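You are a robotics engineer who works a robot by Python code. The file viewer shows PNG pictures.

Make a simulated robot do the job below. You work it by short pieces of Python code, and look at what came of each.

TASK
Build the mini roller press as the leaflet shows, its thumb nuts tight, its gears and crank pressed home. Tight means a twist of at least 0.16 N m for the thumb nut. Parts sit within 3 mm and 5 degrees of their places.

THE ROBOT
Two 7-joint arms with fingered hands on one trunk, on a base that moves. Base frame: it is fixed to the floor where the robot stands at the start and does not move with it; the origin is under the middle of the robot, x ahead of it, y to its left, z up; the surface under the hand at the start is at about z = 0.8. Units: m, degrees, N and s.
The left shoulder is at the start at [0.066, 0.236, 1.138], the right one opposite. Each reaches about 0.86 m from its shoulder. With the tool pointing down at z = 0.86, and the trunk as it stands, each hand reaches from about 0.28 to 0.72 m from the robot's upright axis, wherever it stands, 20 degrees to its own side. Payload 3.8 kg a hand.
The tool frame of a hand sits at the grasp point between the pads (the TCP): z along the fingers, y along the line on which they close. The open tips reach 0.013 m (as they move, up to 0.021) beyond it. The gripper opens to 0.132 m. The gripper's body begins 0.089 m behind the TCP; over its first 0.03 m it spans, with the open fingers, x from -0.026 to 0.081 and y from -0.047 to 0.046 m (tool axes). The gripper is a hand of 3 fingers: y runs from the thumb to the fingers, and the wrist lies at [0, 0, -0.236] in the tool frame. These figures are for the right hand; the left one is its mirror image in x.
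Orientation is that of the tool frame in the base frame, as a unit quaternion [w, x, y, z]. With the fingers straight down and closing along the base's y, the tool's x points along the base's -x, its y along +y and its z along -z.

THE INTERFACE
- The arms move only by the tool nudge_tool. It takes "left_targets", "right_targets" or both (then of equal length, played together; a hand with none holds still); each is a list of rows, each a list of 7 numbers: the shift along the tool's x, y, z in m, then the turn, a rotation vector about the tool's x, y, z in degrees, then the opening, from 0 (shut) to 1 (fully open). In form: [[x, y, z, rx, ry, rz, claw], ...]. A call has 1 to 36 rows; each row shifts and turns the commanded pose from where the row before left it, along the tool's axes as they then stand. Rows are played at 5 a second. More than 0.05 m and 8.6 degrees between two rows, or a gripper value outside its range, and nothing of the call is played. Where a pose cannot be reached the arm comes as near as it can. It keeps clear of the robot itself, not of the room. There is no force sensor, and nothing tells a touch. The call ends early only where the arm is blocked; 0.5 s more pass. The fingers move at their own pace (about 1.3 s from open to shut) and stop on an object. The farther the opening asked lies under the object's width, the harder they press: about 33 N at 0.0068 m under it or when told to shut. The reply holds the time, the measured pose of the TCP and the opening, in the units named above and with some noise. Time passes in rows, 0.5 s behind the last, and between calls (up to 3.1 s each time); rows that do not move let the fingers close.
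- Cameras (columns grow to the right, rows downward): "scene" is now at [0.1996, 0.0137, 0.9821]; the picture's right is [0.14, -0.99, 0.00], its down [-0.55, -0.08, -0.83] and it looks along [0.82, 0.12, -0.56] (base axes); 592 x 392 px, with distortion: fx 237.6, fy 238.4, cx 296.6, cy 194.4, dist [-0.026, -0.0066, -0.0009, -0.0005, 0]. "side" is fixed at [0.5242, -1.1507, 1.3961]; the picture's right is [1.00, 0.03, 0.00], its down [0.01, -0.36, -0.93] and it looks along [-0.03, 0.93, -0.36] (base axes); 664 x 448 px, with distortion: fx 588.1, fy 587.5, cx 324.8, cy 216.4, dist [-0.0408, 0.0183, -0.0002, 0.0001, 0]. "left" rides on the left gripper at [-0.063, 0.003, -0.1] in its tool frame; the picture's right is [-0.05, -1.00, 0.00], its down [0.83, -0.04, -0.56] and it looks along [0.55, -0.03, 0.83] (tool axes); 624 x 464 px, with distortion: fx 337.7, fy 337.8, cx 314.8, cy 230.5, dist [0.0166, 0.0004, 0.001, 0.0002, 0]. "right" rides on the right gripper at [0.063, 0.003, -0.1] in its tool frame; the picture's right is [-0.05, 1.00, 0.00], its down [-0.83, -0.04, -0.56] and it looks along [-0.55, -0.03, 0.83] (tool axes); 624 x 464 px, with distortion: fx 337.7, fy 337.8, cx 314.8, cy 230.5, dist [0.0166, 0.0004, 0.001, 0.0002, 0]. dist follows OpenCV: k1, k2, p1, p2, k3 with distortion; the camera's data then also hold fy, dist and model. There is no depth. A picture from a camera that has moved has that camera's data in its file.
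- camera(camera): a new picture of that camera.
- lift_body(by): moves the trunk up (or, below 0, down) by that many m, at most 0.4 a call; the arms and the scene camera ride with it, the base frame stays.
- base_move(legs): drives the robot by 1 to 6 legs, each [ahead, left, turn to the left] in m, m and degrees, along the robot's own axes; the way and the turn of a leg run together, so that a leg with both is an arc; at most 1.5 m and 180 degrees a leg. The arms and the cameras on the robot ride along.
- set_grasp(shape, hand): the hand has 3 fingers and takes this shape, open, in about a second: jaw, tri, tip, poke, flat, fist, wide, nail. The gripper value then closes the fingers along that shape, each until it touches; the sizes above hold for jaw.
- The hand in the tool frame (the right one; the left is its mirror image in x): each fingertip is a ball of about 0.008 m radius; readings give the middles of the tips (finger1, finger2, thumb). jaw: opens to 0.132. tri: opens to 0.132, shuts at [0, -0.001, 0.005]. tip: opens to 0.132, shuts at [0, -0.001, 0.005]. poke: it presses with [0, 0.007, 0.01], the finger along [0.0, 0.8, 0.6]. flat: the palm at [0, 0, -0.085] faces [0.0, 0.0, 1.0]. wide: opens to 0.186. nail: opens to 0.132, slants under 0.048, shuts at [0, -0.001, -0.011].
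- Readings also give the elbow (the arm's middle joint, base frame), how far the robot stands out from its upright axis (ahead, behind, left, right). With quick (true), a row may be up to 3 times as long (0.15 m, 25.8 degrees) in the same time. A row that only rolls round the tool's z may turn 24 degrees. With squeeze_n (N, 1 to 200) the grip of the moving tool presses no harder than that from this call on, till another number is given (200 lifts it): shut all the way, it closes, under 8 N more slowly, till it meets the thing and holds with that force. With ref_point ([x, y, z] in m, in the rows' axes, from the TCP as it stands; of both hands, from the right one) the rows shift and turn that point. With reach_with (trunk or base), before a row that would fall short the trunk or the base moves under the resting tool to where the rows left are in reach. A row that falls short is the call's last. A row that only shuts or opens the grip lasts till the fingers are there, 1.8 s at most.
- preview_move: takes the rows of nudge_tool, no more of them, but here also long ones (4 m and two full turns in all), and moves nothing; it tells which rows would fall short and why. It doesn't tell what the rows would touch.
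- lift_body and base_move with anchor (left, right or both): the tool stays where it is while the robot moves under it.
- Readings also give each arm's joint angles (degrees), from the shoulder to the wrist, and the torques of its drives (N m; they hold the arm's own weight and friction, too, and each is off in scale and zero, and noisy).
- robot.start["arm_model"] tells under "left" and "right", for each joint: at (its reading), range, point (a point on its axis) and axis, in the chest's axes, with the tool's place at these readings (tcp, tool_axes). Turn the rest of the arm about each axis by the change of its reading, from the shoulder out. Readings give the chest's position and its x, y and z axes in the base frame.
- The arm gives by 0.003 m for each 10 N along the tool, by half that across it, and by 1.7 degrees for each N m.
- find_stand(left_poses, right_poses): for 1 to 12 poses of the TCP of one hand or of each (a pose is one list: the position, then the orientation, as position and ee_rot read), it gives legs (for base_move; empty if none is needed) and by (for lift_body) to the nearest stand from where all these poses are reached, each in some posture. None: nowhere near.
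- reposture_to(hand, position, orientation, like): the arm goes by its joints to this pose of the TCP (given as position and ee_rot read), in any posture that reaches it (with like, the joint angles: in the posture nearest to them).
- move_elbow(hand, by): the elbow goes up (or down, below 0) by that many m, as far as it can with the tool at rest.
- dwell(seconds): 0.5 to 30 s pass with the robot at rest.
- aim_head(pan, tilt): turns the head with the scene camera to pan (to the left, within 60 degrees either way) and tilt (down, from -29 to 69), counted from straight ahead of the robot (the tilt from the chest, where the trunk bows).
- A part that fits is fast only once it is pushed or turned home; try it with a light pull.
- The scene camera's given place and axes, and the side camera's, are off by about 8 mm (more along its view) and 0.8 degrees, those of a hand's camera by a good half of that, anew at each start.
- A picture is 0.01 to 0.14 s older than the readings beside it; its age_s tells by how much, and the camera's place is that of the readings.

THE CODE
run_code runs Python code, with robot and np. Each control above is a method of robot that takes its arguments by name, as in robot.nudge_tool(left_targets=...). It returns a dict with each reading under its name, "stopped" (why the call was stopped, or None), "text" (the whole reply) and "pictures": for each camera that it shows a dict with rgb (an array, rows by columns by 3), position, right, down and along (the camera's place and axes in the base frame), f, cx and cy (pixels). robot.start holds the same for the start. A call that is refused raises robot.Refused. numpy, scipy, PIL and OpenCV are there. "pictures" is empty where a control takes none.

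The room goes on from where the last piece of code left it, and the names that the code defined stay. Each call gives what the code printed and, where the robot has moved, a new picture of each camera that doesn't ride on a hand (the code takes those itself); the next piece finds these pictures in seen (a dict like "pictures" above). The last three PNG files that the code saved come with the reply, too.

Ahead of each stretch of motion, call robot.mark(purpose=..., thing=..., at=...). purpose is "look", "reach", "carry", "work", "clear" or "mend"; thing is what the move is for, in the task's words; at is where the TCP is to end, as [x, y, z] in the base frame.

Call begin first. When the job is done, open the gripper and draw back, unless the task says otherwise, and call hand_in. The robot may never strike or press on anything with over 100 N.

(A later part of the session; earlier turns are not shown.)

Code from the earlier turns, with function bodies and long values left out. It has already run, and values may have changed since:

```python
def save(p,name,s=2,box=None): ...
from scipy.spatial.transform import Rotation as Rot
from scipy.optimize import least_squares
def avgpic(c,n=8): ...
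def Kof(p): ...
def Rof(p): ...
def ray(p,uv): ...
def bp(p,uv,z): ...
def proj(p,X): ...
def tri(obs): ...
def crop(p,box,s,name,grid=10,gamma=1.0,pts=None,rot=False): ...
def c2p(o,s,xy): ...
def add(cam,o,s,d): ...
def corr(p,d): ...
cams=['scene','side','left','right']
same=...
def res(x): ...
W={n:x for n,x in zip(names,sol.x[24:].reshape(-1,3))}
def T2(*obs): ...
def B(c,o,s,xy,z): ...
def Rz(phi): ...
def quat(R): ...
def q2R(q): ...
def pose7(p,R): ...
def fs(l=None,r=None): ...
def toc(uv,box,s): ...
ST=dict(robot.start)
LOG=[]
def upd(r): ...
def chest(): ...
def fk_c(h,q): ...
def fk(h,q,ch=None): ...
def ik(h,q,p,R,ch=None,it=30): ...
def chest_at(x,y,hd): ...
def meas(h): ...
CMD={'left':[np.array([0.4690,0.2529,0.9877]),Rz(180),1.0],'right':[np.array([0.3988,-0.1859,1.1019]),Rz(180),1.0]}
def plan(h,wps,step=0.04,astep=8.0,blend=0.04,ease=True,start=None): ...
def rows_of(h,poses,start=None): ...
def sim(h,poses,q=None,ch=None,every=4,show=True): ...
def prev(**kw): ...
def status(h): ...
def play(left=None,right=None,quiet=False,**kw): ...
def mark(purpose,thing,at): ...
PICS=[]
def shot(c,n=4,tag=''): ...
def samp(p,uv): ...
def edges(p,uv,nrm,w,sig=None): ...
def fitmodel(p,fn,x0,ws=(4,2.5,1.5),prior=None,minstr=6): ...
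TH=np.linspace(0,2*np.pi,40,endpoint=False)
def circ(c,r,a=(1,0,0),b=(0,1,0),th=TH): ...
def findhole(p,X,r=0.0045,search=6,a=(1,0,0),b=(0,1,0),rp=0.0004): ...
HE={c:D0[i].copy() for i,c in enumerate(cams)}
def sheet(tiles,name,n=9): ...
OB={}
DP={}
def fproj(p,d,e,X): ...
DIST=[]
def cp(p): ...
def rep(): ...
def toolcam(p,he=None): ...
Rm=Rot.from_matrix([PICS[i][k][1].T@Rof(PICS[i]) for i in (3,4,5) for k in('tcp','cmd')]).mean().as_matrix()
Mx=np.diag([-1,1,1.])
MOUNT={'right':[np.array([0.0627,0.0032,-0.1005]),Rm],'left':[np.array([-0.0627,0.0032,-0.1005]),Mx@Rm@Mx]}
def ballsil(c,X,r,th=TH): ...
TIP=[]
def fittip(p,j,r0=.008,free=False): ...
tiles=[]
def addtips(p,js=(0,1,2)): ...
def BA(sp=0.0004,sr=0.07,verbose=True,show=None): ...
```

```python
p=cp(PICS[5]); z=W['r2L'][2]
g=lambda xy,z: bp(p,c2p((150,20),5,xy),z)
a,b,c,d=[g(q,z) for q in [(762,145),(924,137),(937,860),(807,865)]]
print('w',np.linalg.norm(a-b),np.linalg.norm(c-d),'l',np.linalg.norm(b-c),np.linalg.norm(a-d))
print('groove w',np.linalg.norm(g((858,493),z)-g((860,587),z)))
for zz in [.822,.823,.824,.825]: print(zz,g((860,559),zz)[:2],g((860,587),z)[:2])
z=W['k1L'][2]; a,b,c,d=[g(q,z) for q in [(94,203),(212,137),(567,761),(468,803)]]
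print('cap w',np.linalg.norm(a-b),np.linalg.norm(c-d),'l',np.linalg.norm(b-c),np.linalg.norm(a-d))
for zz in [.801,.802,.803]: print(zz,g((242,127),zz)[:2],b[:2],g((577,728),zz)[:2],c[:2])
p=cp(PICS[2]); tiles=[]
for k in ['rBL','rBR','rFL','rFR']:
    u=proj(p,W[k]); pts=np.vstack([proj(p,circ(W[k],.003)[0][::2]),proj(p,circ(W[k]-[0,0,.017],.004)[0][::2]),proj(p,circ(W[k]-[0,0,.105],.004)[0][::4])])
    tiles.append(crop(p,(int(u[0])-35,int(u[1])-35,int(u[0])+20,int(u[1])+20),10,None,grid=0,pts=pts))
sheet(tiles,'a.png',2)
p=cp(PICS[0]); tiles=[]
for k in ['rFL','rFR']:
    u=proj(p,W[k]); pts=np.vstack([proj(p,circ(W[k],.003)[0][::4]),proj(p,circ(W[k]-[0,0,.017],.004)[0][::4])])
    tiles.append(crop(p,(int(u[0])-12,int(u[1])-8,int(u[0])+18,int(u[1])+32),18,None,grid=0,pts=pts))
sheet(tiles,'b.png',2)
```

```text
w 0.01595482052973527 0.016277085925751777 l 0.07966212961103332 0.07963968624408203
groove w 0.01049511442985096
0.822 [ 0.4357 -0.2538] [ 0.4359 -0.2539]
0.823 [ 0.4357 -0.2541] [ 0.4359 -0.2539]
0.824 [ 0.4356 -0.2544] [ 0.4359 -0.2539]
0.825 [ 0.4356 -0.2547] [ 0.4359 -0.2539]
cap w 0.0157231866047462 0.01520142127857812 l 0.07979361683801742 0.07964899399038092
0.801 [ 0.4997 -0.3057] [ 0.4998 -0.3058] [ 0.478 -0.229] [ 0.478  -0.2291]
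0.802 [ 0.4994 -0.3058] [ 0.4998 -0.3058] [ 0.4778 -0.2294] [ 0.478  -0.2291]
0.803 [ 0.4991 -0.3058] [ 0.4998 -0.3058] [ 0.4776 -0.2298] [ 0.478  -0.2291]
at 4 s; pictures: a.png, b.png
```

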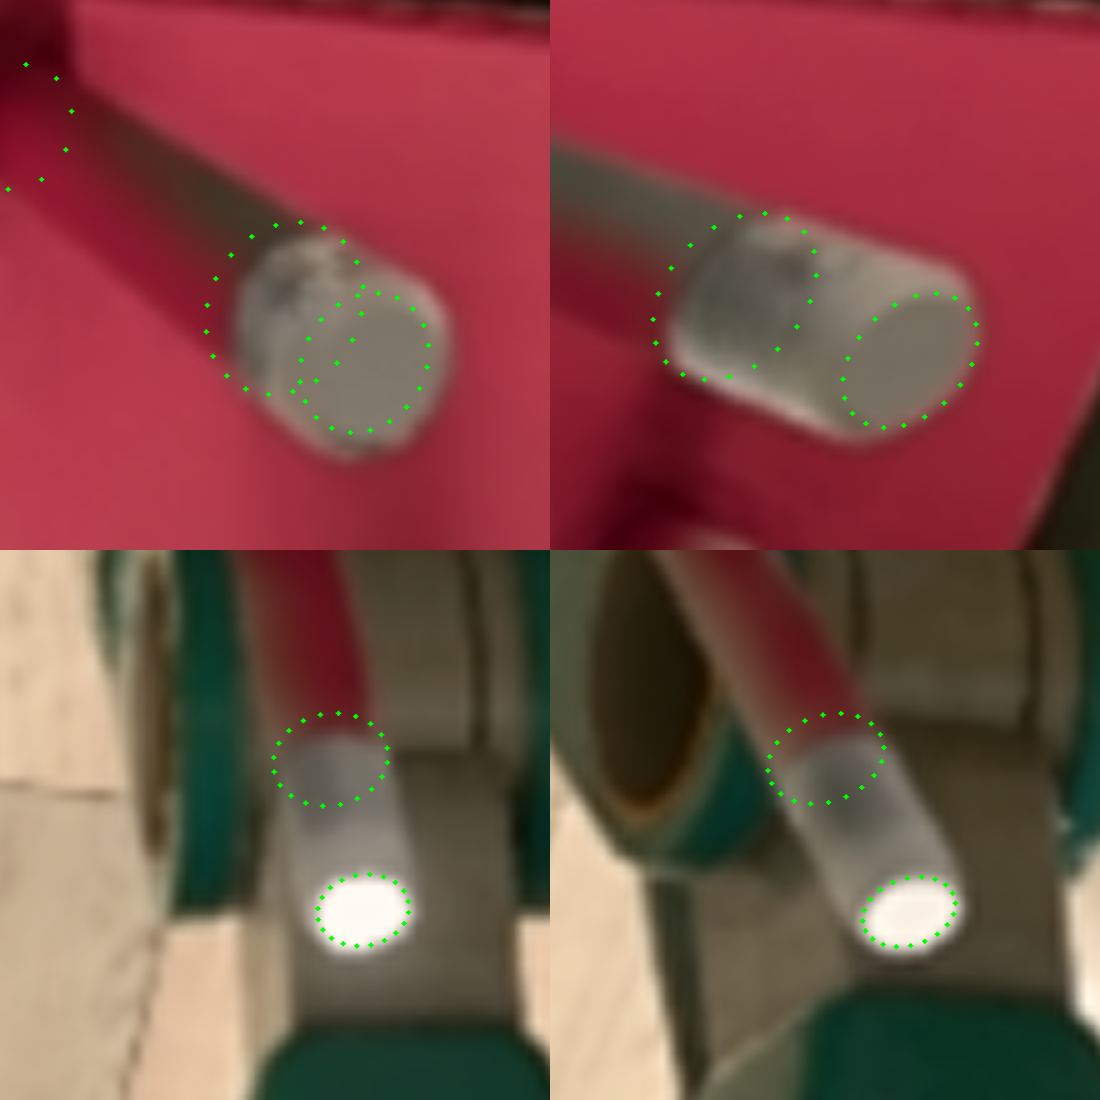

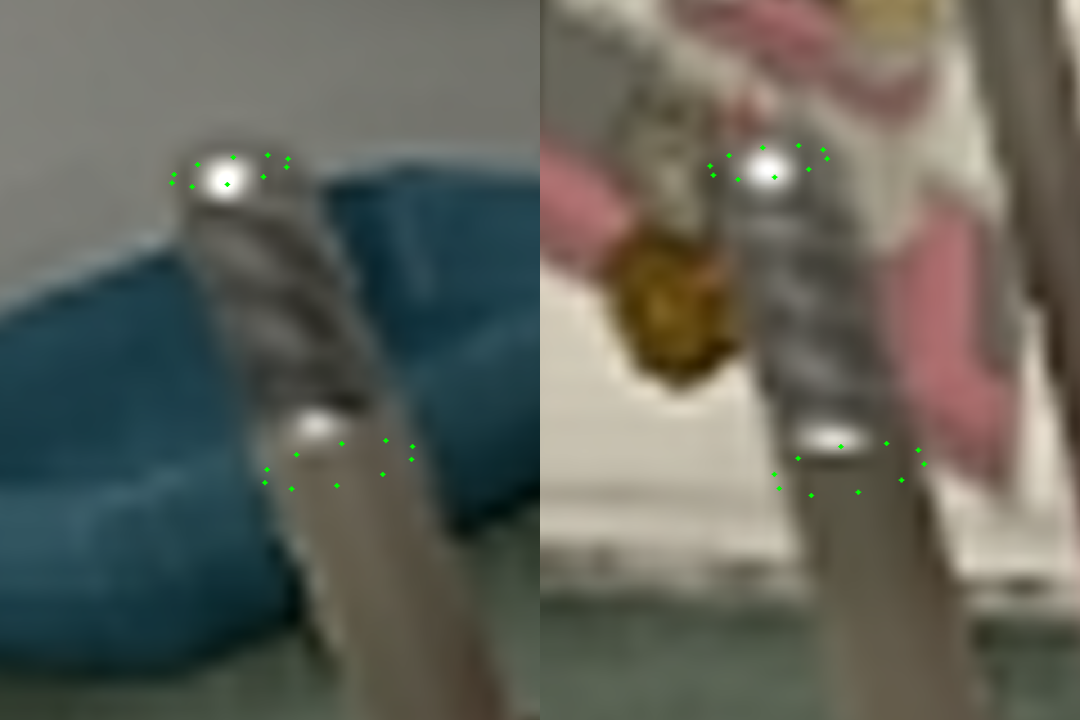

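```python
def mid(a,b): return (W[a]+W[b])/2
def yaw(a,b): d=W[b]-W[a]; return np.degrees(np.arctan2(d[1],d[0]))
def grip(h,width=0.0,n=None):
    p,R,g=CMD[h]; kw={} if n is None else dict(squeeze_n=n)
    r=play(**{h:[(p,R,width/0.132)]},quiet=True,**kw); print('width',ST[h+'_width'],'tips',ST[h+'_fingertips']); return r
c=mid('r2L','r2R'); R=Rz(yaw('r2L','r2R'))
play(right=plan('right',[((c[0],c[1],0.87),R,0.038),((c[0],c[1],0.8235),R,0.034)],step=0.03))
p=shot('right',tag='r2 before close'); 
grip('right',0,15)
p=shot('right',tag='r2 closed'); save(p,'a.png',2)
```

```text
NOTE ["right joints allow a turn about the tool's z of: [290.0, -50.0]"]
right t 5.3 pos [ 0.4333 -0.2573  0.8226] err mm [-2.1  1.3 -0.9] rot err [0.36 0.8  0.23] w 0.0339 q [75.1, 74.5, -62.8, 115.7, 82.8, -81.9, -116.8] elb [0.261, -0.4944, 1.1031] tq [11.59, 10.88, 5.84, 1.62, -0.11, 0.01, 0.08]
NOTE ["right joints allow a turn about the tool's z of: [290.0, -50.0]"]
width 0.0 tips [[0.0121, 0.0062, 0.0045], [-0.0118, 0.0038, 0.0054], [0.0, -0.0053, 0.0025]]
at 7 s; pictures: scene, side, a.png
```

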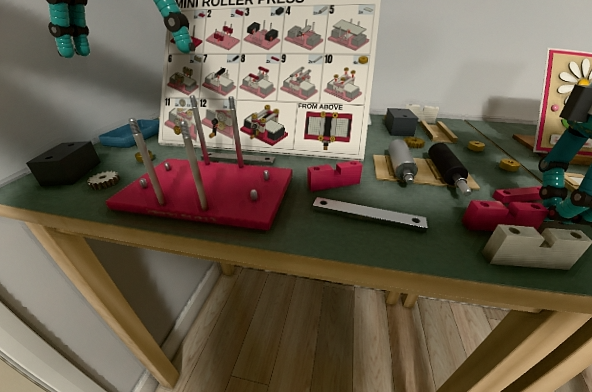

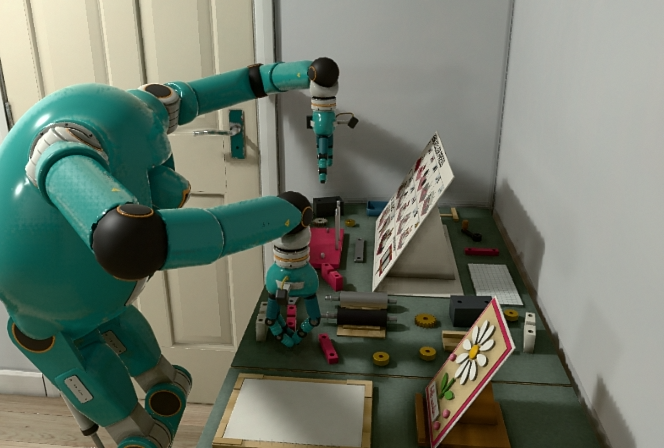

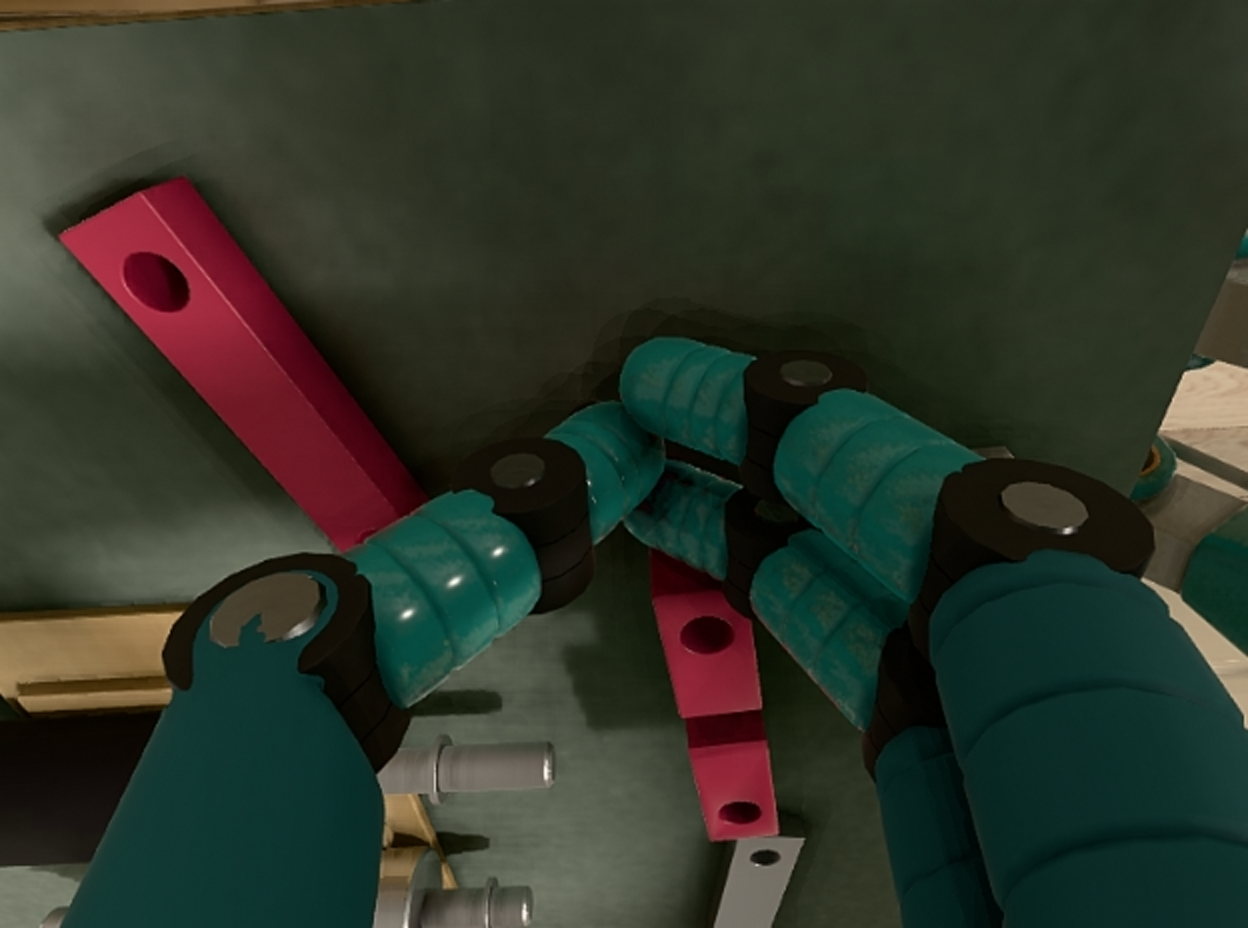

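```python
save(PICS[6],'a.png',2); print(PICS[6]['tips'],PICS[6]['tcp'][0]); status('right')
crop(seen['scene'],(440,120,592,290),6,'b.png',gamma=.7)
crop(seen['side'],(240,260,360,380),8,'c.png',gamma=.7)
```

```text
[[ 0.0116  0.0247  0.0053]
 [-0.0119  0.0272  0.0064]
 [-0.0004 -0.0255  0.0043]] [ 0.4333 -0.2573  0.8226]
right t 7.1 pos [ 0.4342 -0.2562  0.823 ] err mm [-1.2  2.4 -0.5] rot err [0.08 0.08 0.23] w 0.0 q [75.1, 74.5, -62.9, 116.2, 81.9, -81.9, -116.0] elb [0.2588, -0.4974, 1.105] tq [10.17, 9.07, 4.93, 1.89, -0.26, 0.09, 0.09]
at 7 s; pictures: a.png, b.png, c.png
```

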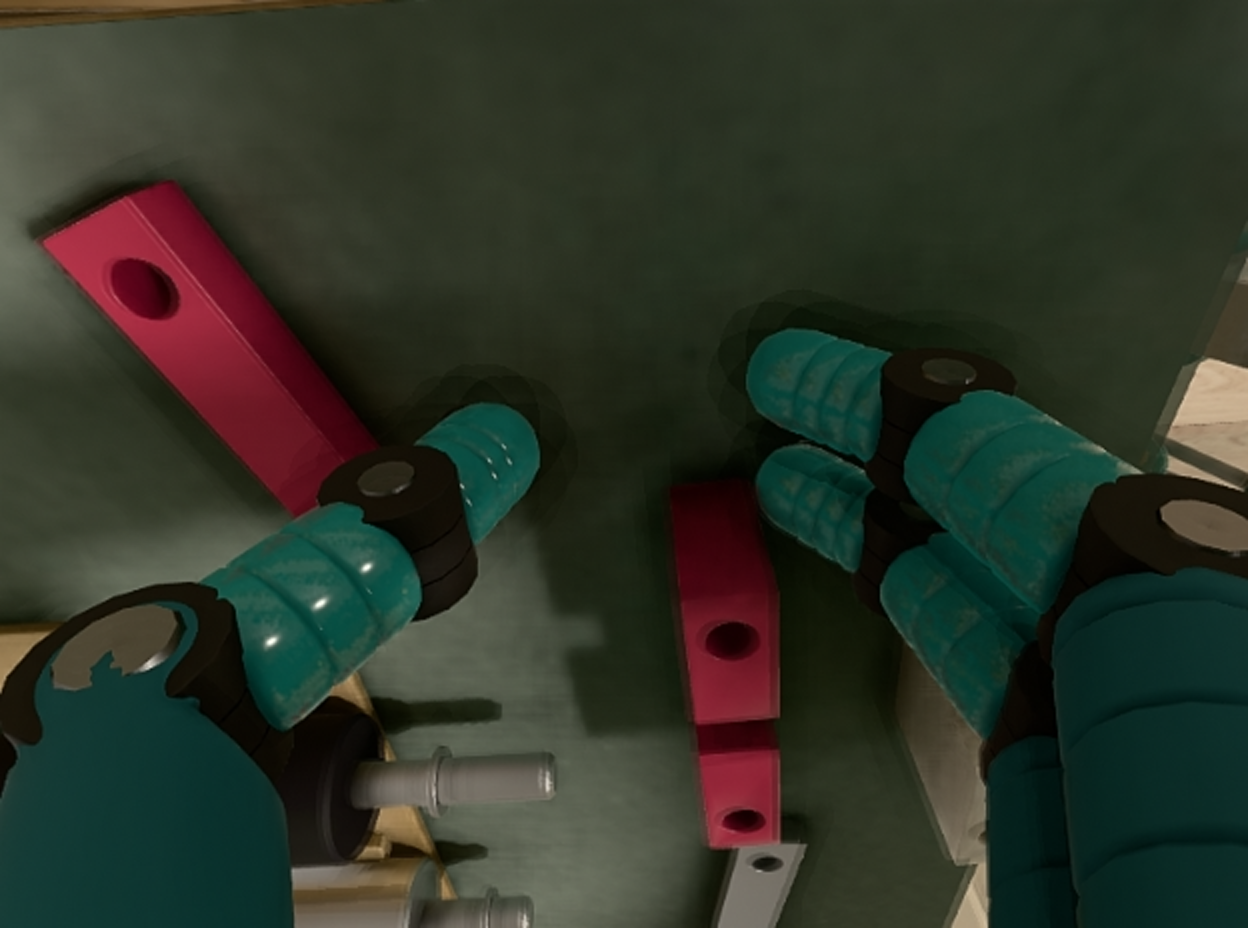

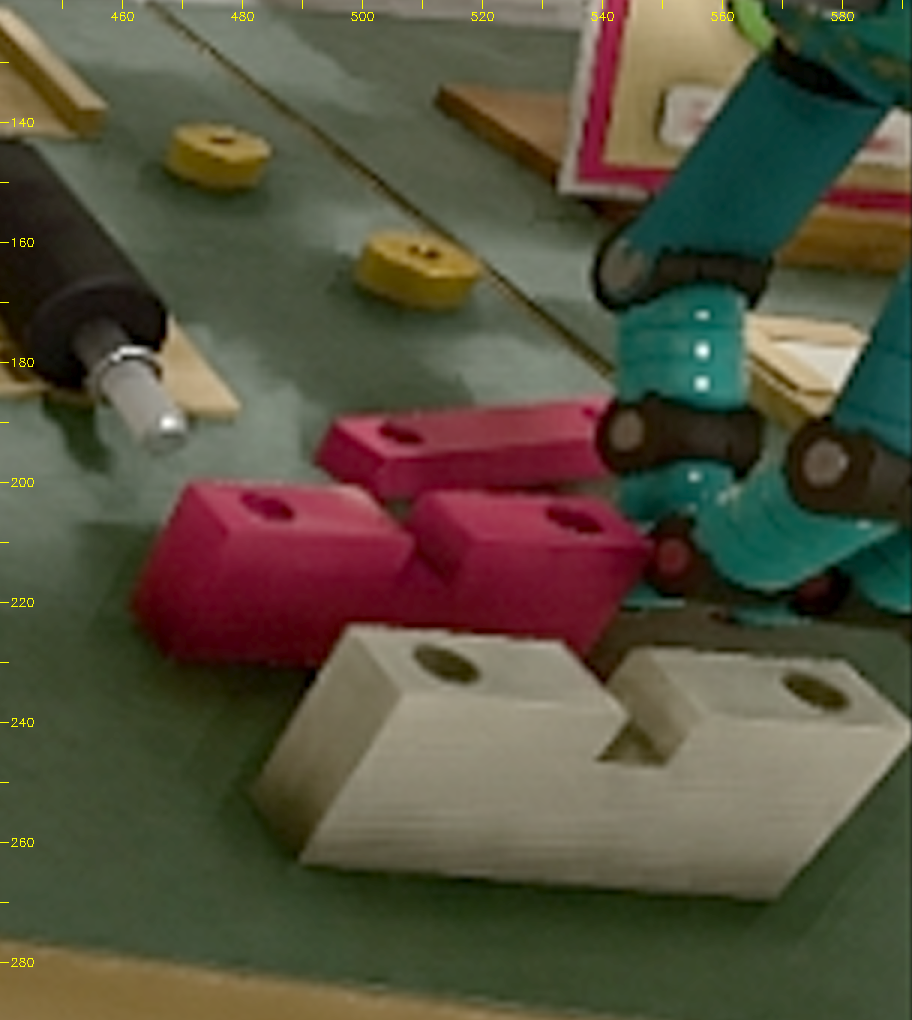

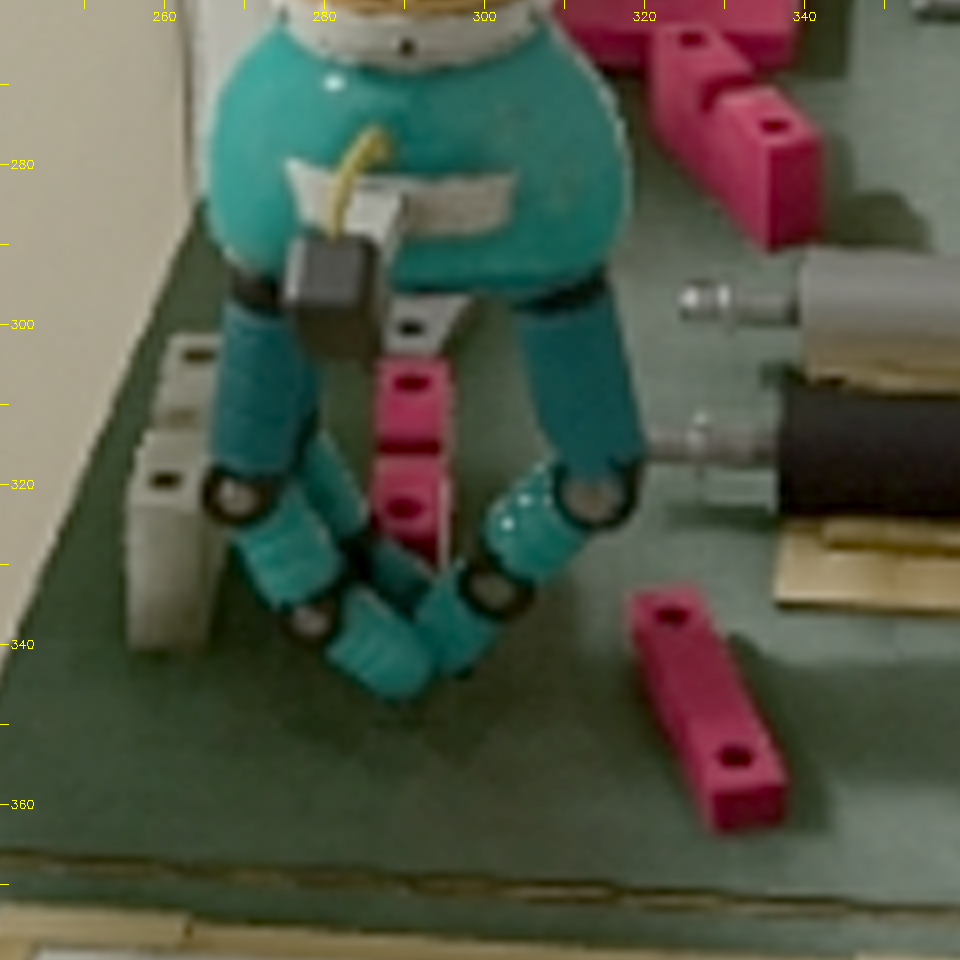

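```python
st=[np.copy(v) for v in PICS[5]['cmd']]; st[2]=float(st[2]); c=mid('r2L','r2R'); R=Rz(yaw('r2L','r2R'))
ps=plan('right',[((c[0],c[1],0.87),R,0.038),((c[0],c[1],0.8235),R,0.034)],step=0.03,start=st)
print(np.array(rows_of('right',ps,start=st)))
for l in LOG: print(l['text'],'\n')
p=cp(PICS[7])
for k,u in [('r2R',(353,317)),('r2L',(370,406)),('k1R',(78,141)),('s1R',(382,428))]:
    u,X,r,inf=findhole(p,bp(p,u,W[k][2])); print(k,X,X-W[k],r,inf['inl'])
```

```text
[[ 0.0006  0.0006  0.0122  0.      0.     -0.0302  0.3301]
 [ 0.0011  0.0011  0.0252  0.      0.     -0.0604  0.3085]
 [ 0.0008  0.0008  0.0254  0.      0.     -0.0576  0.2871]
 [ 0.0002  0.0002  0.0228  0.      0.      0.      0.2712]
 [ 0.      0.      0.0147  0.      0.      0.      0.2616]
 [ 0.      0.      0.0061  0.      0.      0.      0.2576]]
time: 1.7
left_position: [0.4698, 0.2515, 0.987]
left_ee_rot: [0.001, -0.001, 1.0, -0.001]
left_width: 0.1318
left_shape: jaw
left_fingertips: [[-0.0117, 0.0738, 0.0047], [0.0118, 0.0746, 0.0047], [-0.0002, -0.0751, 0.0041]]
left_joint angles: [94.0, 75.8, -56.4, 108.2, -81.2, 98.9, -34.4]
left_joint torques: [11.43, 6.3, 6.57, -0.25, -0.13, -0.03, -0.27]
left_elbow: [0.2812, 0.4786, 1.1736]
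right_position: [0.4172, -0.2197, 1.0179]
right_ee_rot: [-0.001, -0.351, 0.937, 0.0]
right_width: 0.0956
right_shape: jaw
right_fingertips: [[0.012, 0.0533, 0.007], [-0.0117, 0.0531, 0.0064], [0.0007, -0.0567, 0.0044]]
right_joint angles: [99.1, 76.7, -55.6, 118.2, 105.4, -100.5, -64.2]
right_joint torques: [10.3, 5.7, 4.72, -1.67, -0.31, 0.09, 0.09]
right_elbow: [0.2747, -0.4758, 1.193]
right joints allow a turn about the tool's z of: [240.0, -110.0]
trunk travel left (down, up): [-0.428, 0.053]
robot x, y, heading: [-0.0028, -0.0, -0.0]
stands out: [0.557, 0.28, 0.546, 0.541]
chest position: [0.0211, 0.0, 1.1306]
chest axes: [[0.942, 0.0, -0.3357], [0.0, 1.0, 0.0], [0.3357, 0.0, 0.942]]
head pan, tilt: [8.1, 33.8] 

time: 3.6
left_position: [0.4703, 0.2535, 0.9869]
left_ee_rot: [0.0, -0.001, 1.0, -0.001]
left_width: 0.1318
left_shape: jaw
left_fingertips: [[-0.0117, 0.0738, 0.0047], [0.0118, 0.0746, 0.0047], [-0.0002, -0.0751, 0.0041]]
left_joint angles: [93.9, 75.7, -56.4, 108.2, -81.2, 98.9, -34.4]
left_joint torques: [11.98, 6.44, 6.93, -0.2, -0.07, 0.08, -0.24]
left_elbow: [0.2812, 0.4786, 1.1736]
right_position: [0.4377, -0.2562, 0.9297]
right_ee_rot: [0.0, -0.674, 0.739, 0.001]
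right_width: 0.0429
right_shape: jaw
right_fingertips: [[0.0118, 0.0294, 0.0054], [-0.0122, 0.0294, 0.0061], [0.0002, -0.029, 0.0031]]
right_joint angles: [85.3, 78.5, -56.3, 117.1, 94.5, -92.5, -115.8]
right_joint torques: [10.5, 8.69, 4.81, 0.64, -0.29, 0.0, 0.12]
right_elbow: [0.2595, -0.4978, 1.1506]
right joints allow a turn about the tool's z of: [280.0, -50.0]
trunk travel left (down, up): [-0.428, 0.053]
robot x, y, heading: [-0.0028, -0.0, -0.0]
stands out: [0.557, 0.28, 0.546, 0.561]
chest position: [0.0212, 0.0, 1.1306]
chest axes: [[0.9419, 0.0, -0.3358], [0.0, 1.0, 0.0], [0.3358, 0.0, 0.9419]]
head pan, tilt: [8.1, 33.8] 

time: 5.3
left_position: [0.4695, 0.2535, 0.9841]
left_ee_rot: [-0.002, -0.001, 1.0, 0.0]
left_width: 0.1318
left_shape: jaw
left_fingertips: [[-0.0117, 0.0738, 0.0047], [0.0118, 0.0746, 0.0047], [-0.0002, -0.0751, 0.0041]]
left_joint angles: [93.5, 75.5, -56.6, 108.1, -81.4, 98.7, -34.5]
left_joint torques: [12.88, 7.44, 7.51, -0.01, 0.02, 0.17, -0.17]
left_elbow: [0.2792, 0.4775, 1.1722]
right_position: [0.4333, -0.2573, 0.8226]
right_ee_rot: [-0.003, -0.678, 0.735, 0.007]
right_width: 0.0339
right_shape: jaw
right_fingertips: [[0.0116, 0.0247, 0.0053], [-0.0119, 0.0272, 0.0064], [-0.0004, -0.0255, 0.0043]]
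right_joint angles: [75.1, 74.5, -62.8, 115.7, 82.8, -81.9, -116.8]
right_joint torques: [11.59, 10.88, 5.84, 1.62, -0.11, 0.01, 0.08]
right_elbow: [0.261, -0.4944, 1.1031]
right joints allow a turn about the tool's z of: [290.0, -50.0]
trunk travel left (down, up): [-0.428, 0.053]
robot x, y, heading: [-0.0029, -0.0, -0.0]
stands out: [0.557, 0.28, 0.546, 0.562]
chest position: [0.0211, 0.0002, 1.1314]
chest axes: [[0.9427, 0.0002, -0.3337], [-0.0002, 1.0, -0.0001], [0.3337, 0.0001, 0.9427]]
head pan, tilt: [8.1, 33.8] 

time: 7.1
left_position: [0.4696, 0.2528, 0.9873]
left_ee_rot: [-0.001, -0.001, 1.0, 0.0]
left_width: 0.1318
left_shape: jaw
left_fingertips: [[-0.0117, 0.0738, 0.0047], [0.0118, 0.0746, 0.0047], [-0.0002, -0.0751, 0.0041]]
left_joint angles: [93.6, 75.6, -56.6, 108.1, -81.4, 98.7, -34.5]
left_joint torques: [12.05, 6.65, 6.83, -0.12, -0.05, 0.07, -0.25]
left_elbow: [0.2763, 0.4795, 1.1746]
right_position: [0.4342, -0.2562, 0.823]
right_ee_rot: [0.0, -0.678, 0.735, 0.001]
right_width: 0.0
right_shape: jaw
right_fingertips: [[0.0121, 0.0062, 0.0045], [-0.0118, 0.0038, 0.0054], [0.0, -0.0053, 0.0025]]
right_joint angles: [75.1, 74.5, -62.9, 116.2, 81.9, -81.9, -116.0]
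right_joint torques: [10.17, 9.07, 4.93, 1.89, -0.26, 0.09, 0.09]
right_elbow: [0.2588, -0.4974, 1.105]
right joints allow a turn about the tool's z of: [290.0, -50.0]
trunk travel left (down, up): [-0.428, 0.053]
robot x, y, heading: [-0.0028, -0.0, -0.0]
stands out: [0.557, 0.28, 0.546, 0.562]
chest position: [0.0212, 0.0008, 1.1324]
chest axes: [[0.9432, 0.0, -0.3323], [0.0, 1.0, 0.0], [0.3323, 0.0, 0.9432]]
head pan, tilt: [8.1, 33.8] 

r2R [ 0.4269 -0.2245  0.8323] [-0.0061  0.063   0.    ] 0.004751887922696685 0.975
r2L [ 0.4235 -0.1653  0.8322] [-0.0143  0.0644  0.    ] 0.004685428332112733 0.875
k1R [ 0.5052 -0.2923  0.8121] [0.0006 0.0009 0.    ] 0.004660248538894309 0.975
s1R [ 0.4153 -0.0931  0.8078] [0.0001 0.0042 0.    ] 0.004564103591264207 1.0
at 7 s; pictures: none, as the robot has not moved
```

```python
sd=shot('side',6); p7=cp(PICS[7]); s_=cp(sd); pt,Rt=meas('right')
for nm,a,b in [('f dist',(806,373),(310,622)),('f mid',(1044,507),(237,495)),('t dist',(518,470),(497,588)),('t mid',(268,610),(597,490))]:
    X,e=tri([(p7,c2p((0,0),2,a)),(s_,c2p((240,260),8,b))]); print(nm,Rt.T@(X-pt),e)
def onplane(c,uv,n,d):
    r=ray(c,uv)[0]; n=np.array(n,float); return c['position']+r*(d-c['position']@n)/(r@n)
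c=toolcam(PICS[7])
for i,L in [(7,[(806,373),(1044,507),(518,470),(268,610)]),(6,[(949,372),(1207,524),(386,479),(116,646)]),(5,[(978,373),(1240,528),(368,481),(92,657)]),(4,[(1130,378),None,(210,487),None]),(3,[(1222,380),None,(112,494),None])]:
    print(i,PICS[i]['tips'][[0,2],1:].round(4).tolist(),[None if q is None else onplane(c,c2p((0,0),2,q),(1,0,0),x).round(4).tolist() for q,x in zip(L,[.025,.029,.011,.012])])
```

```text
f dist [ 0.0197  0.0226 -0.0085] [array([-0.8,  0. ]), array([-0.1, -0. ])]
f mid [ 0.0216  0.0374 -0.041 ] [array([-1.8, -1.2]), array([-0.1, -0.2])]
t dist [ 0.009  -0.0176 -0.0134] [array([-0.2,  0.2]), array([-0.,  0.])]
t mid [ 0.0108 -0.0403 -0.0407] [array([-0.7,  1.4]), array([-0.1,  0.2])]
7 [[0.0062, 0.0045], [-0.0053, 0.0025]] [[0.025, 0.02, -0.0193], [0.029, 0.0305, -0.0504], [0.011, -0.0162, -0.0165], [0.012, -0.0382, -0.0415]]
6 [[0.0247, 0.0053], [-0.0255, 0.0043]] [[0.025, 0.0359, -0.0206], [0.029, 0.0404, -0.0529], [0.011, -0.0336, -0.0174], [0.012, -0.0512, -0.0455]]
5 [[0.0294, 0.0054], [-0.029, 0.0031]] [[0.025, 0.0389, -0.0211], [0.029, 0.0423, -0.0535], [0.011, -0.0359, -0.0177], [0.012, -0.0527, -0.0467]]
4 [[0.0533, 0.007], [-0.0567, 0.0044]] [[0.025, 0.054, -0.0238], None, [0.011, -0.0571, -0.0176], None]
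3 [[0.0741, 0.0053], [-0.0749, 0.0041]] [[0.025, 0.0626, -0.0251], None, [0.011, -0.0697, -0.0183], None]
at 7 s; pictures: none, as the robot has not moved
```

```python
_plan=plan
def plan(h,wps,start=None,**kw):
    ps=_plan(h,wps,start=start,**kw); g=(start or CMD[h])[2]; gf=ps[-1][2]; out=[]
    for k,(p,R,g1) in enumerate(ps):
        if abs(g1-g)>0.035:
            g=gf if abs(gf-g1)<0.035 else g1
        out.append((p,R,g))
    if abs(out[-1][2]-gf)>1e-9: out[-1]=(out[-1][0],out[-1][1],gf)
    return out
def tilt(R,ax,deg): return R@Rot.from_euler(ax,deg,degrees=True).as_matrix()
W['r2R']=np.array([0.4269,-0.2245,0.8323]); W['r2L']=np.array([0.4235,-0.1653,0.8323])
def retire(*ks):
    for k in ks:
        n=k+'_%d'%len(PICS)
        for (i,kk) in list(OB):
            if kk==k: OB[(i,n)]=OB.pop((i,kk))
        W[n]=W0[k].copy() if k in W0 else W[k].copy()
        for g in same:
            if k in g: g.append(n)
W0={'r2R':np.array([0.4330,-0.2875,0.8323]),'r2L':np.array([0.4378,-0.2297,0.8323])}
retire('r2R','r2L'); W0={}
c=mid('r2L','r2R'); R=tilt(Rz(yaw('r2L','r2R')),'x',8); print(R)
mark('mend','red bearing block',(c[0]+.002,c[1],0.8245))
ps=plan('right',[((0.435,-0.262,0.845),None,0.0),((0.432,-0.24,0.868),None,0.026),((c[0]+.003,c[1],0.862),R,0.026)],step=0.02,astep=4)
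play(right=ps); p=shot('right'); save(p,'a.png',2); print(p['id'],ST['left_position'],ST['chest position'])
```

```text
[[ 0.0573 -0.9886  0.1389]
 [-0.9984 -0.0568  0.008 ]
 [ 0.     -0.1392 -0.9903]]
NOTE ["right joints allow a turn about the tool's z of: [290.0, -60.0]"]
right t 9.1 pos [ 0.4289 -0.1949  0.8627] err mm [0.7 0.  0.7] rot err [-0.06 -0.12 -0.04] w 0.0256 q [81.1, 70.0, -62.8, 126.0, 76.2, -84.9, -108.6] elb [0.2855, -0.4753, 1.1113] tq [10.26, 8.14, 4.87, 1.41, -0.35, 0.13, -0.01]
9 [0.4696, 0.2528, 0.9871] [0.0211, 0.0008, 1.1325]
at 9 s; pictures: scene, side, a.png
```

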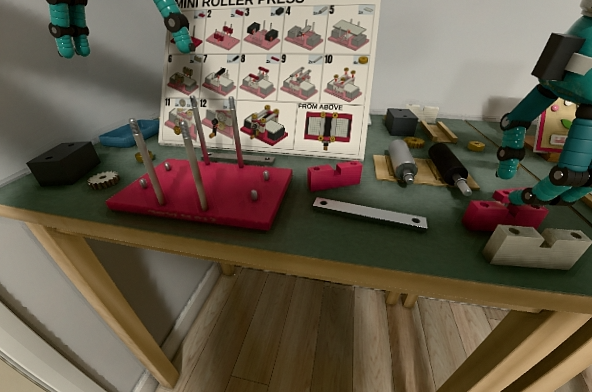

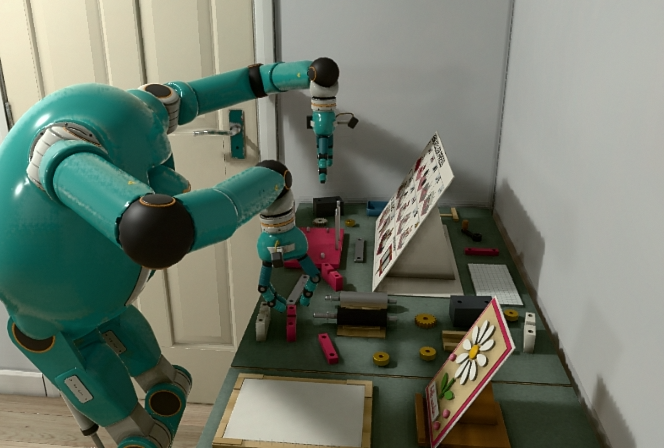

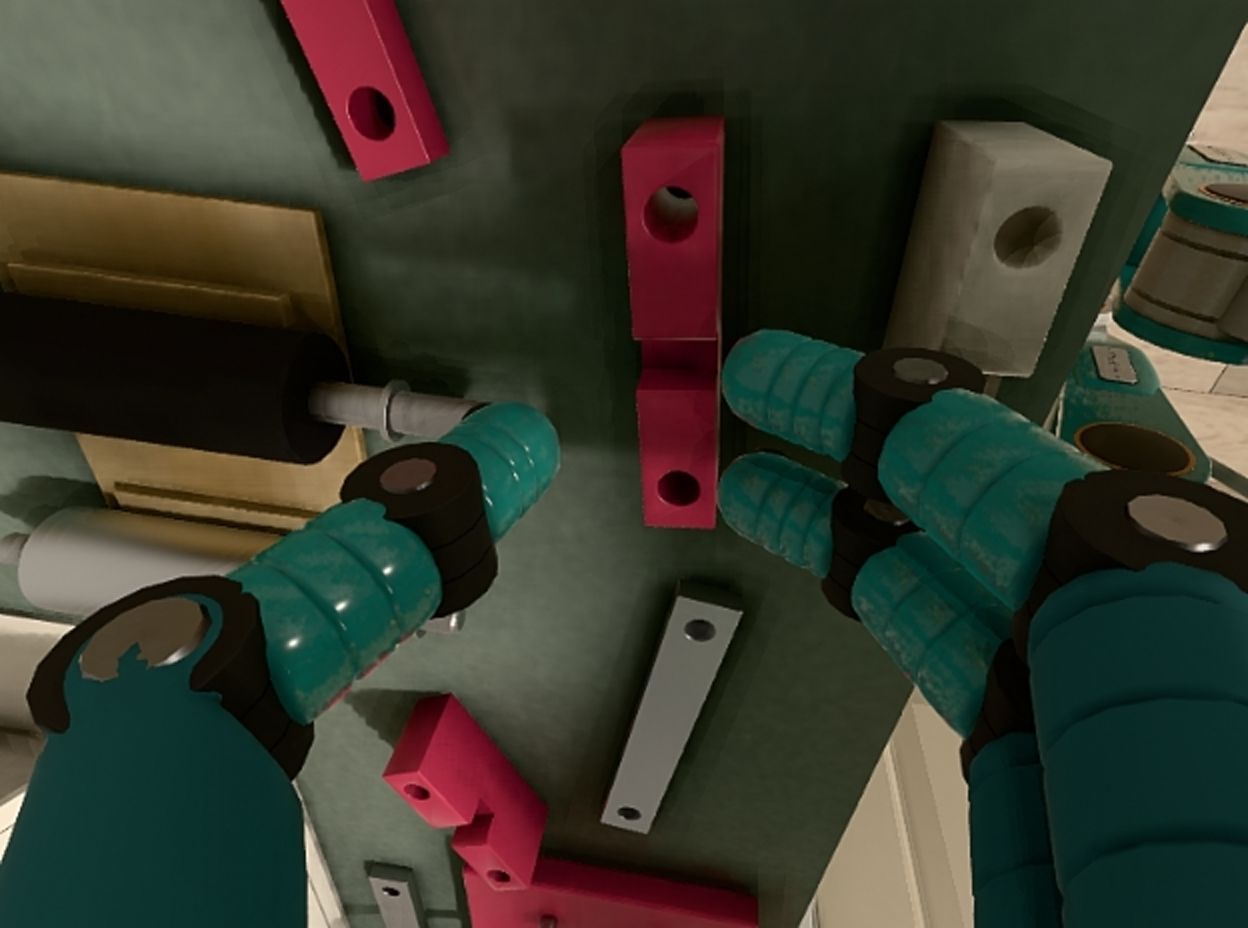

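```python
def obs(p,ks,r=None,search=8,thr=.85,add=True,quiet=False):
    q=cp(p); out={}
    for k in ks:
        uv=proj(q,W[k]); H,Wd=p['rgb'].shape[:2]
        if not(8<uv[0]<Wd-8 and 8<uv[1]<H-8) or (W[k]-q['position'])@q['along']<0: continue
        u,X,rr,inf=findhole(q,W[k],r=r or {'n':.004,'g':.0051}.get(k[0],.0045),search=search)
        if not quiet: print(p['id'],k,'dpx',np.round(u-uv,1),'dmm',np.round((X-W[k])[:2]*1000,1),'r %.2f inl %.2f'%(rr*1000,inf['inl']))
        if inf['inl']>thr:
            out[k]=X
            if add: OB[(p['id'],k)]=(u,0.15)
    return out
p=PICS[9]; o=obs(p,['r2L','r2R','k1L','w1R','s1L','s1R','r1L','r1R','s2R'])
W['r2L'],W['r2R']=o['r2L'],o['r2R']
c=mid('r2L','r2R'); R=tilt(Rz(yaw('r2L','r2R')),'x',-8); print(c,yaw('r2L','r2R'),R[:,2])
tg=np.array([c[0]+.002,c[1],0.8205])-R@np.array([0,0.0005,0.0045])
ps=plan('right',[(tg+[0,0,.027],R)],step=0.02,astep=5)
play(right=ps); p=shot('right'); save(p,'a.png',2); obs(p,['r2L','r2R','k1L','w1R','s1L','s1R','r1L','r1R','s2R']); print(p['tips']@p['tcp'][1].T+p['tcp'][0])
```

```text
9 r2L dpx [-0.1 -3.2] dmm [ 0.1 -1.7] r 4.66 inl 1.00
9 r2R dpx [-2.4 -2.3] dmm [ 0.9 -0.7] r 4.67 inl 1.00
9 k1L dpx [-0.8  2.1] dmm [0.5 0.8] r 4.66 inl 1.00
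9 w1R dpx [-1.5  3.3] dmm [0.1 1. ] r 4.66 inl 0.90
9 s1L dpx [-1.2  1.4] dmm [1.  2.4] r 4.52 inl 0.97
9 s1R dpx [-1.   1.8] dmm [0.5 1.7] r 4.69 inl 0.97
9 r1L dpx [-1.4  1.1] dmm [1.4 2.3] r 4.56 inl 1.00
9 r1R dpx [-1.6  1.2] dmm [1.5 1.9] r 4.54 inl 0.97
9 s2R dpx [-1.3  0.9] dmm [1.9 2.6] r 4.08 inl 0.95
[ 0.4257 -0.1961  0.8323] -85.95983190528973 [-0.1388 -0.0098 -0.9903]
NOTE ["right joints allow a turn about the tool's z of: [290.0, -50.0]"]
right t 10.7 pos [ 0.4285 -0.1956  0.8516] err mm [-0.3  0.5 -0.3] rot err [-0.02 -0.21  0.19] w 0.0259 q [83.2, 64.1, -63.9, 110.9, 90.1, -91.4, -119.5] elb [0.308, -0.4513, 1.1033] tq [11.59, 8.49, 4.84, 1.38, -0.23, 0.07, 0.1]
10 r2L dpx [ 0.  -0.2] dmm [-0.  -0.1] r 4.65 inl 1.00
10 r2R dpx [-0.   0.2] dmm [0.  0.1] r 4.69 inl 0.88
10 k1L dpx [-0.4  3.3] dmm [0.4 1. ] r 4.64 inl 0.97
10 w1R dpx [-1.9  3.2] dmm [0.3 1. ] r 4.67 inl 0.90
10 s1L dpx [-0.7  1.4] dmm [0.6 2. ] r 4.51 inl 0.90
10 s1R dpx [-0.8  1.8] dmm [0.4 1.6] r 4.72 inl 0.90
10 r1R dpx [-0.9  1.5] dmm [0.9 1.7] r 4.59 inl 0.97
[[ 0.4081 -0.2088  0.8494]
 [ 0.4069 -0.185   0.8487]
 [ 0.4499 -0.1944  0.8451]]
at 11 s; pictures: scene, side, a.png
```

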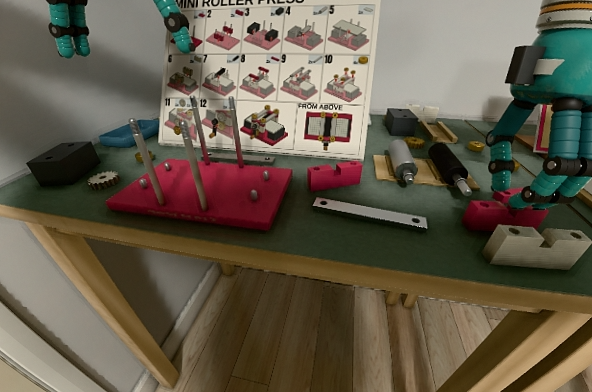

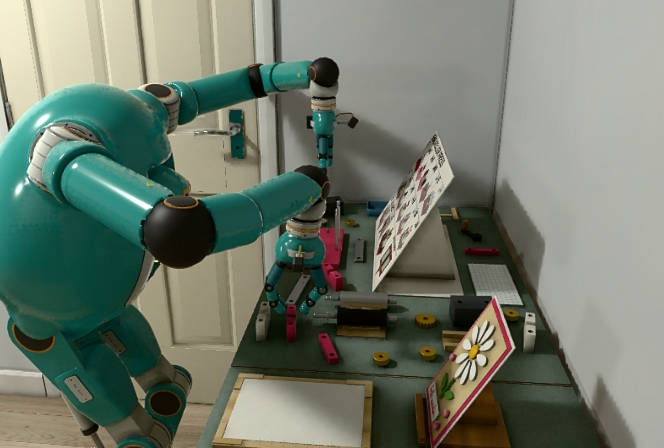

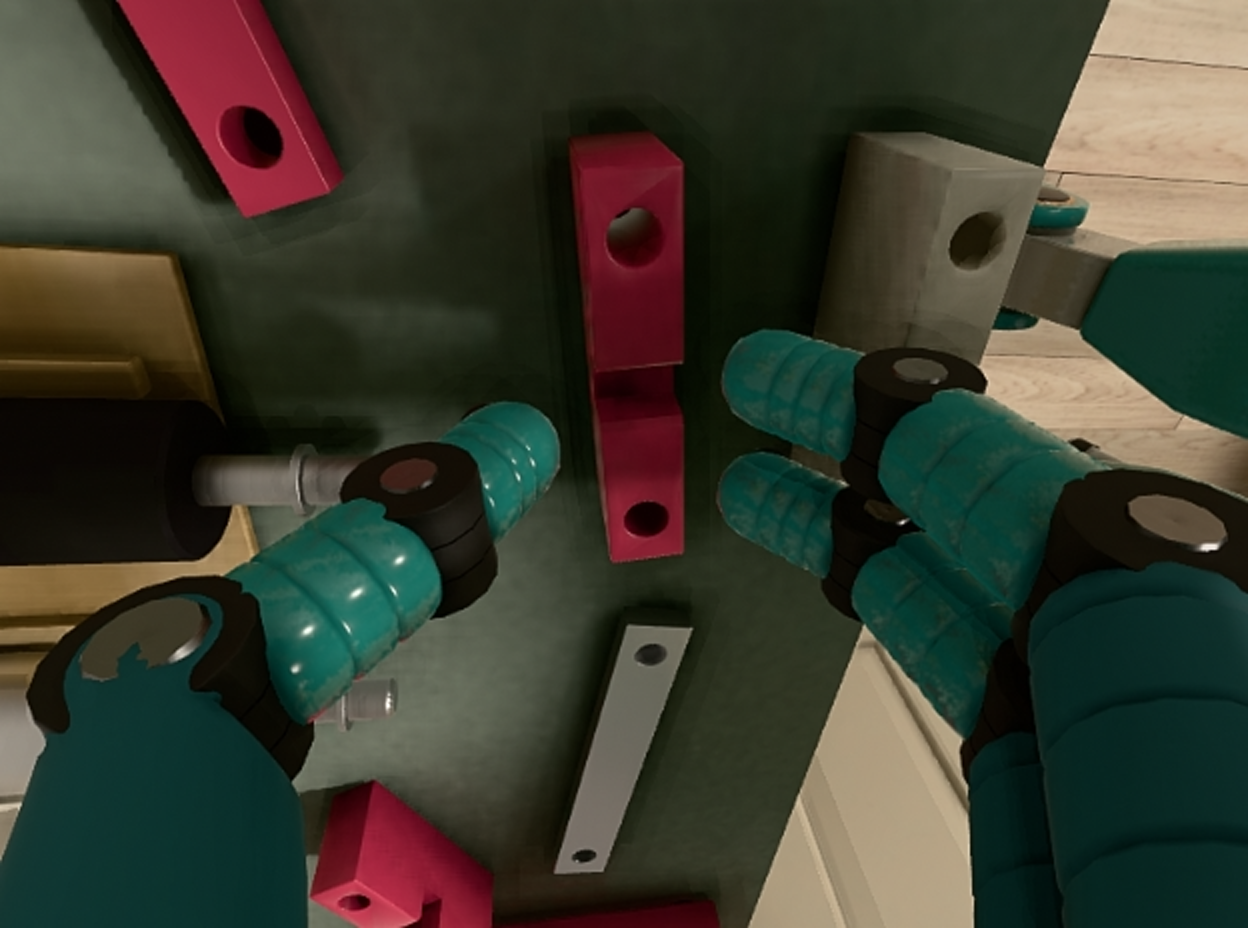

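```python
tg[0]-=.0006
play(right=plan('right',[(tg,R)],step=0.01)); p=shot('right',tag='r2 pre'); o=obs(p,['r2L','r2R','w1R','k1L'],add=False); save(p,'a.png',2)
if 'r2R' in o and np.linalg.norm(o['r2R']-W['r2R'])<.002:
    grip('right',0,15); p=shot('right',tag='r2 closed'); save(p,'b.png',2); obs(p,['r2L','r2R','w1R'],add=False,search=12); status('right')
```

```text
NOTE ["right joints allow a turn about the tool's z of: [290.0, -50.0]"]
right t 12.0 pos [ 0.427  -0.1962  0.8247] err mm [-1.2 -0.1 -0.2] rot err [-0.03 -0.21  0.03] w 0.0259 q [80.7, 62.8, -65.2, 109.9, 87.0, -89.2, -119.9] elb [0.3057, -0.4496, 1.0887] tq [11.7, 7.67, 4.91, 1.88, -0.2, -0.02, 0.05]
11 r2L dpx [0.6 1.9] dmm [-0.3  1. ] r 4.72 inl 0.90
11 r2R dpx [0.5 2.8] dmm [-0.2  0.7] r 4.73 inl 0.93
11 w1R dpx [-1.6  6. ] dmm [-0.3  1.6] r 4.73 inl 0.72
11 k1L dpx [-0.5  6.4] dmm [0.6 1.5] r 4.65 inl 0.95
NOTE ["right joints allow a turn about the tool's z of: [290.0, -50.0]"]
width 0.0129 tips [[0.012, 0.0142, 0.0053], [-0.0121, 0.0128, 0.0054], [-0.0005, -0.0141, 0.0043]]
12 r2L dpx [-8.3  4. ] dmm [2.9 1.6] r 4.81 inl 0.85
12 r2R dpx [-8.   2.3] dmm [2.1 0.6] r 4.79 inl 0.88
12 w1R dpx [-1.3  6. ] dmm [-0.4  1.6] r 4.76 inl 0.90
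right t 13.2 pos [ 0.4271 -0.1963  0.8247] err mm [-1.1 -0.2 -0.2] rot err [-0.02 -0.38  0.1 ] w 0.0129 q [80.7, 62.8, -65.2, 110.0, 87.0, -89.2, -119.9] elb [0.3057, -0.4496, 1.0887] tq [11.5, 7.74, 5.23, 1.94, -0.15, -0.07, 0.08]
at 13 s; pictures: scene, side, a.png, b.png
```

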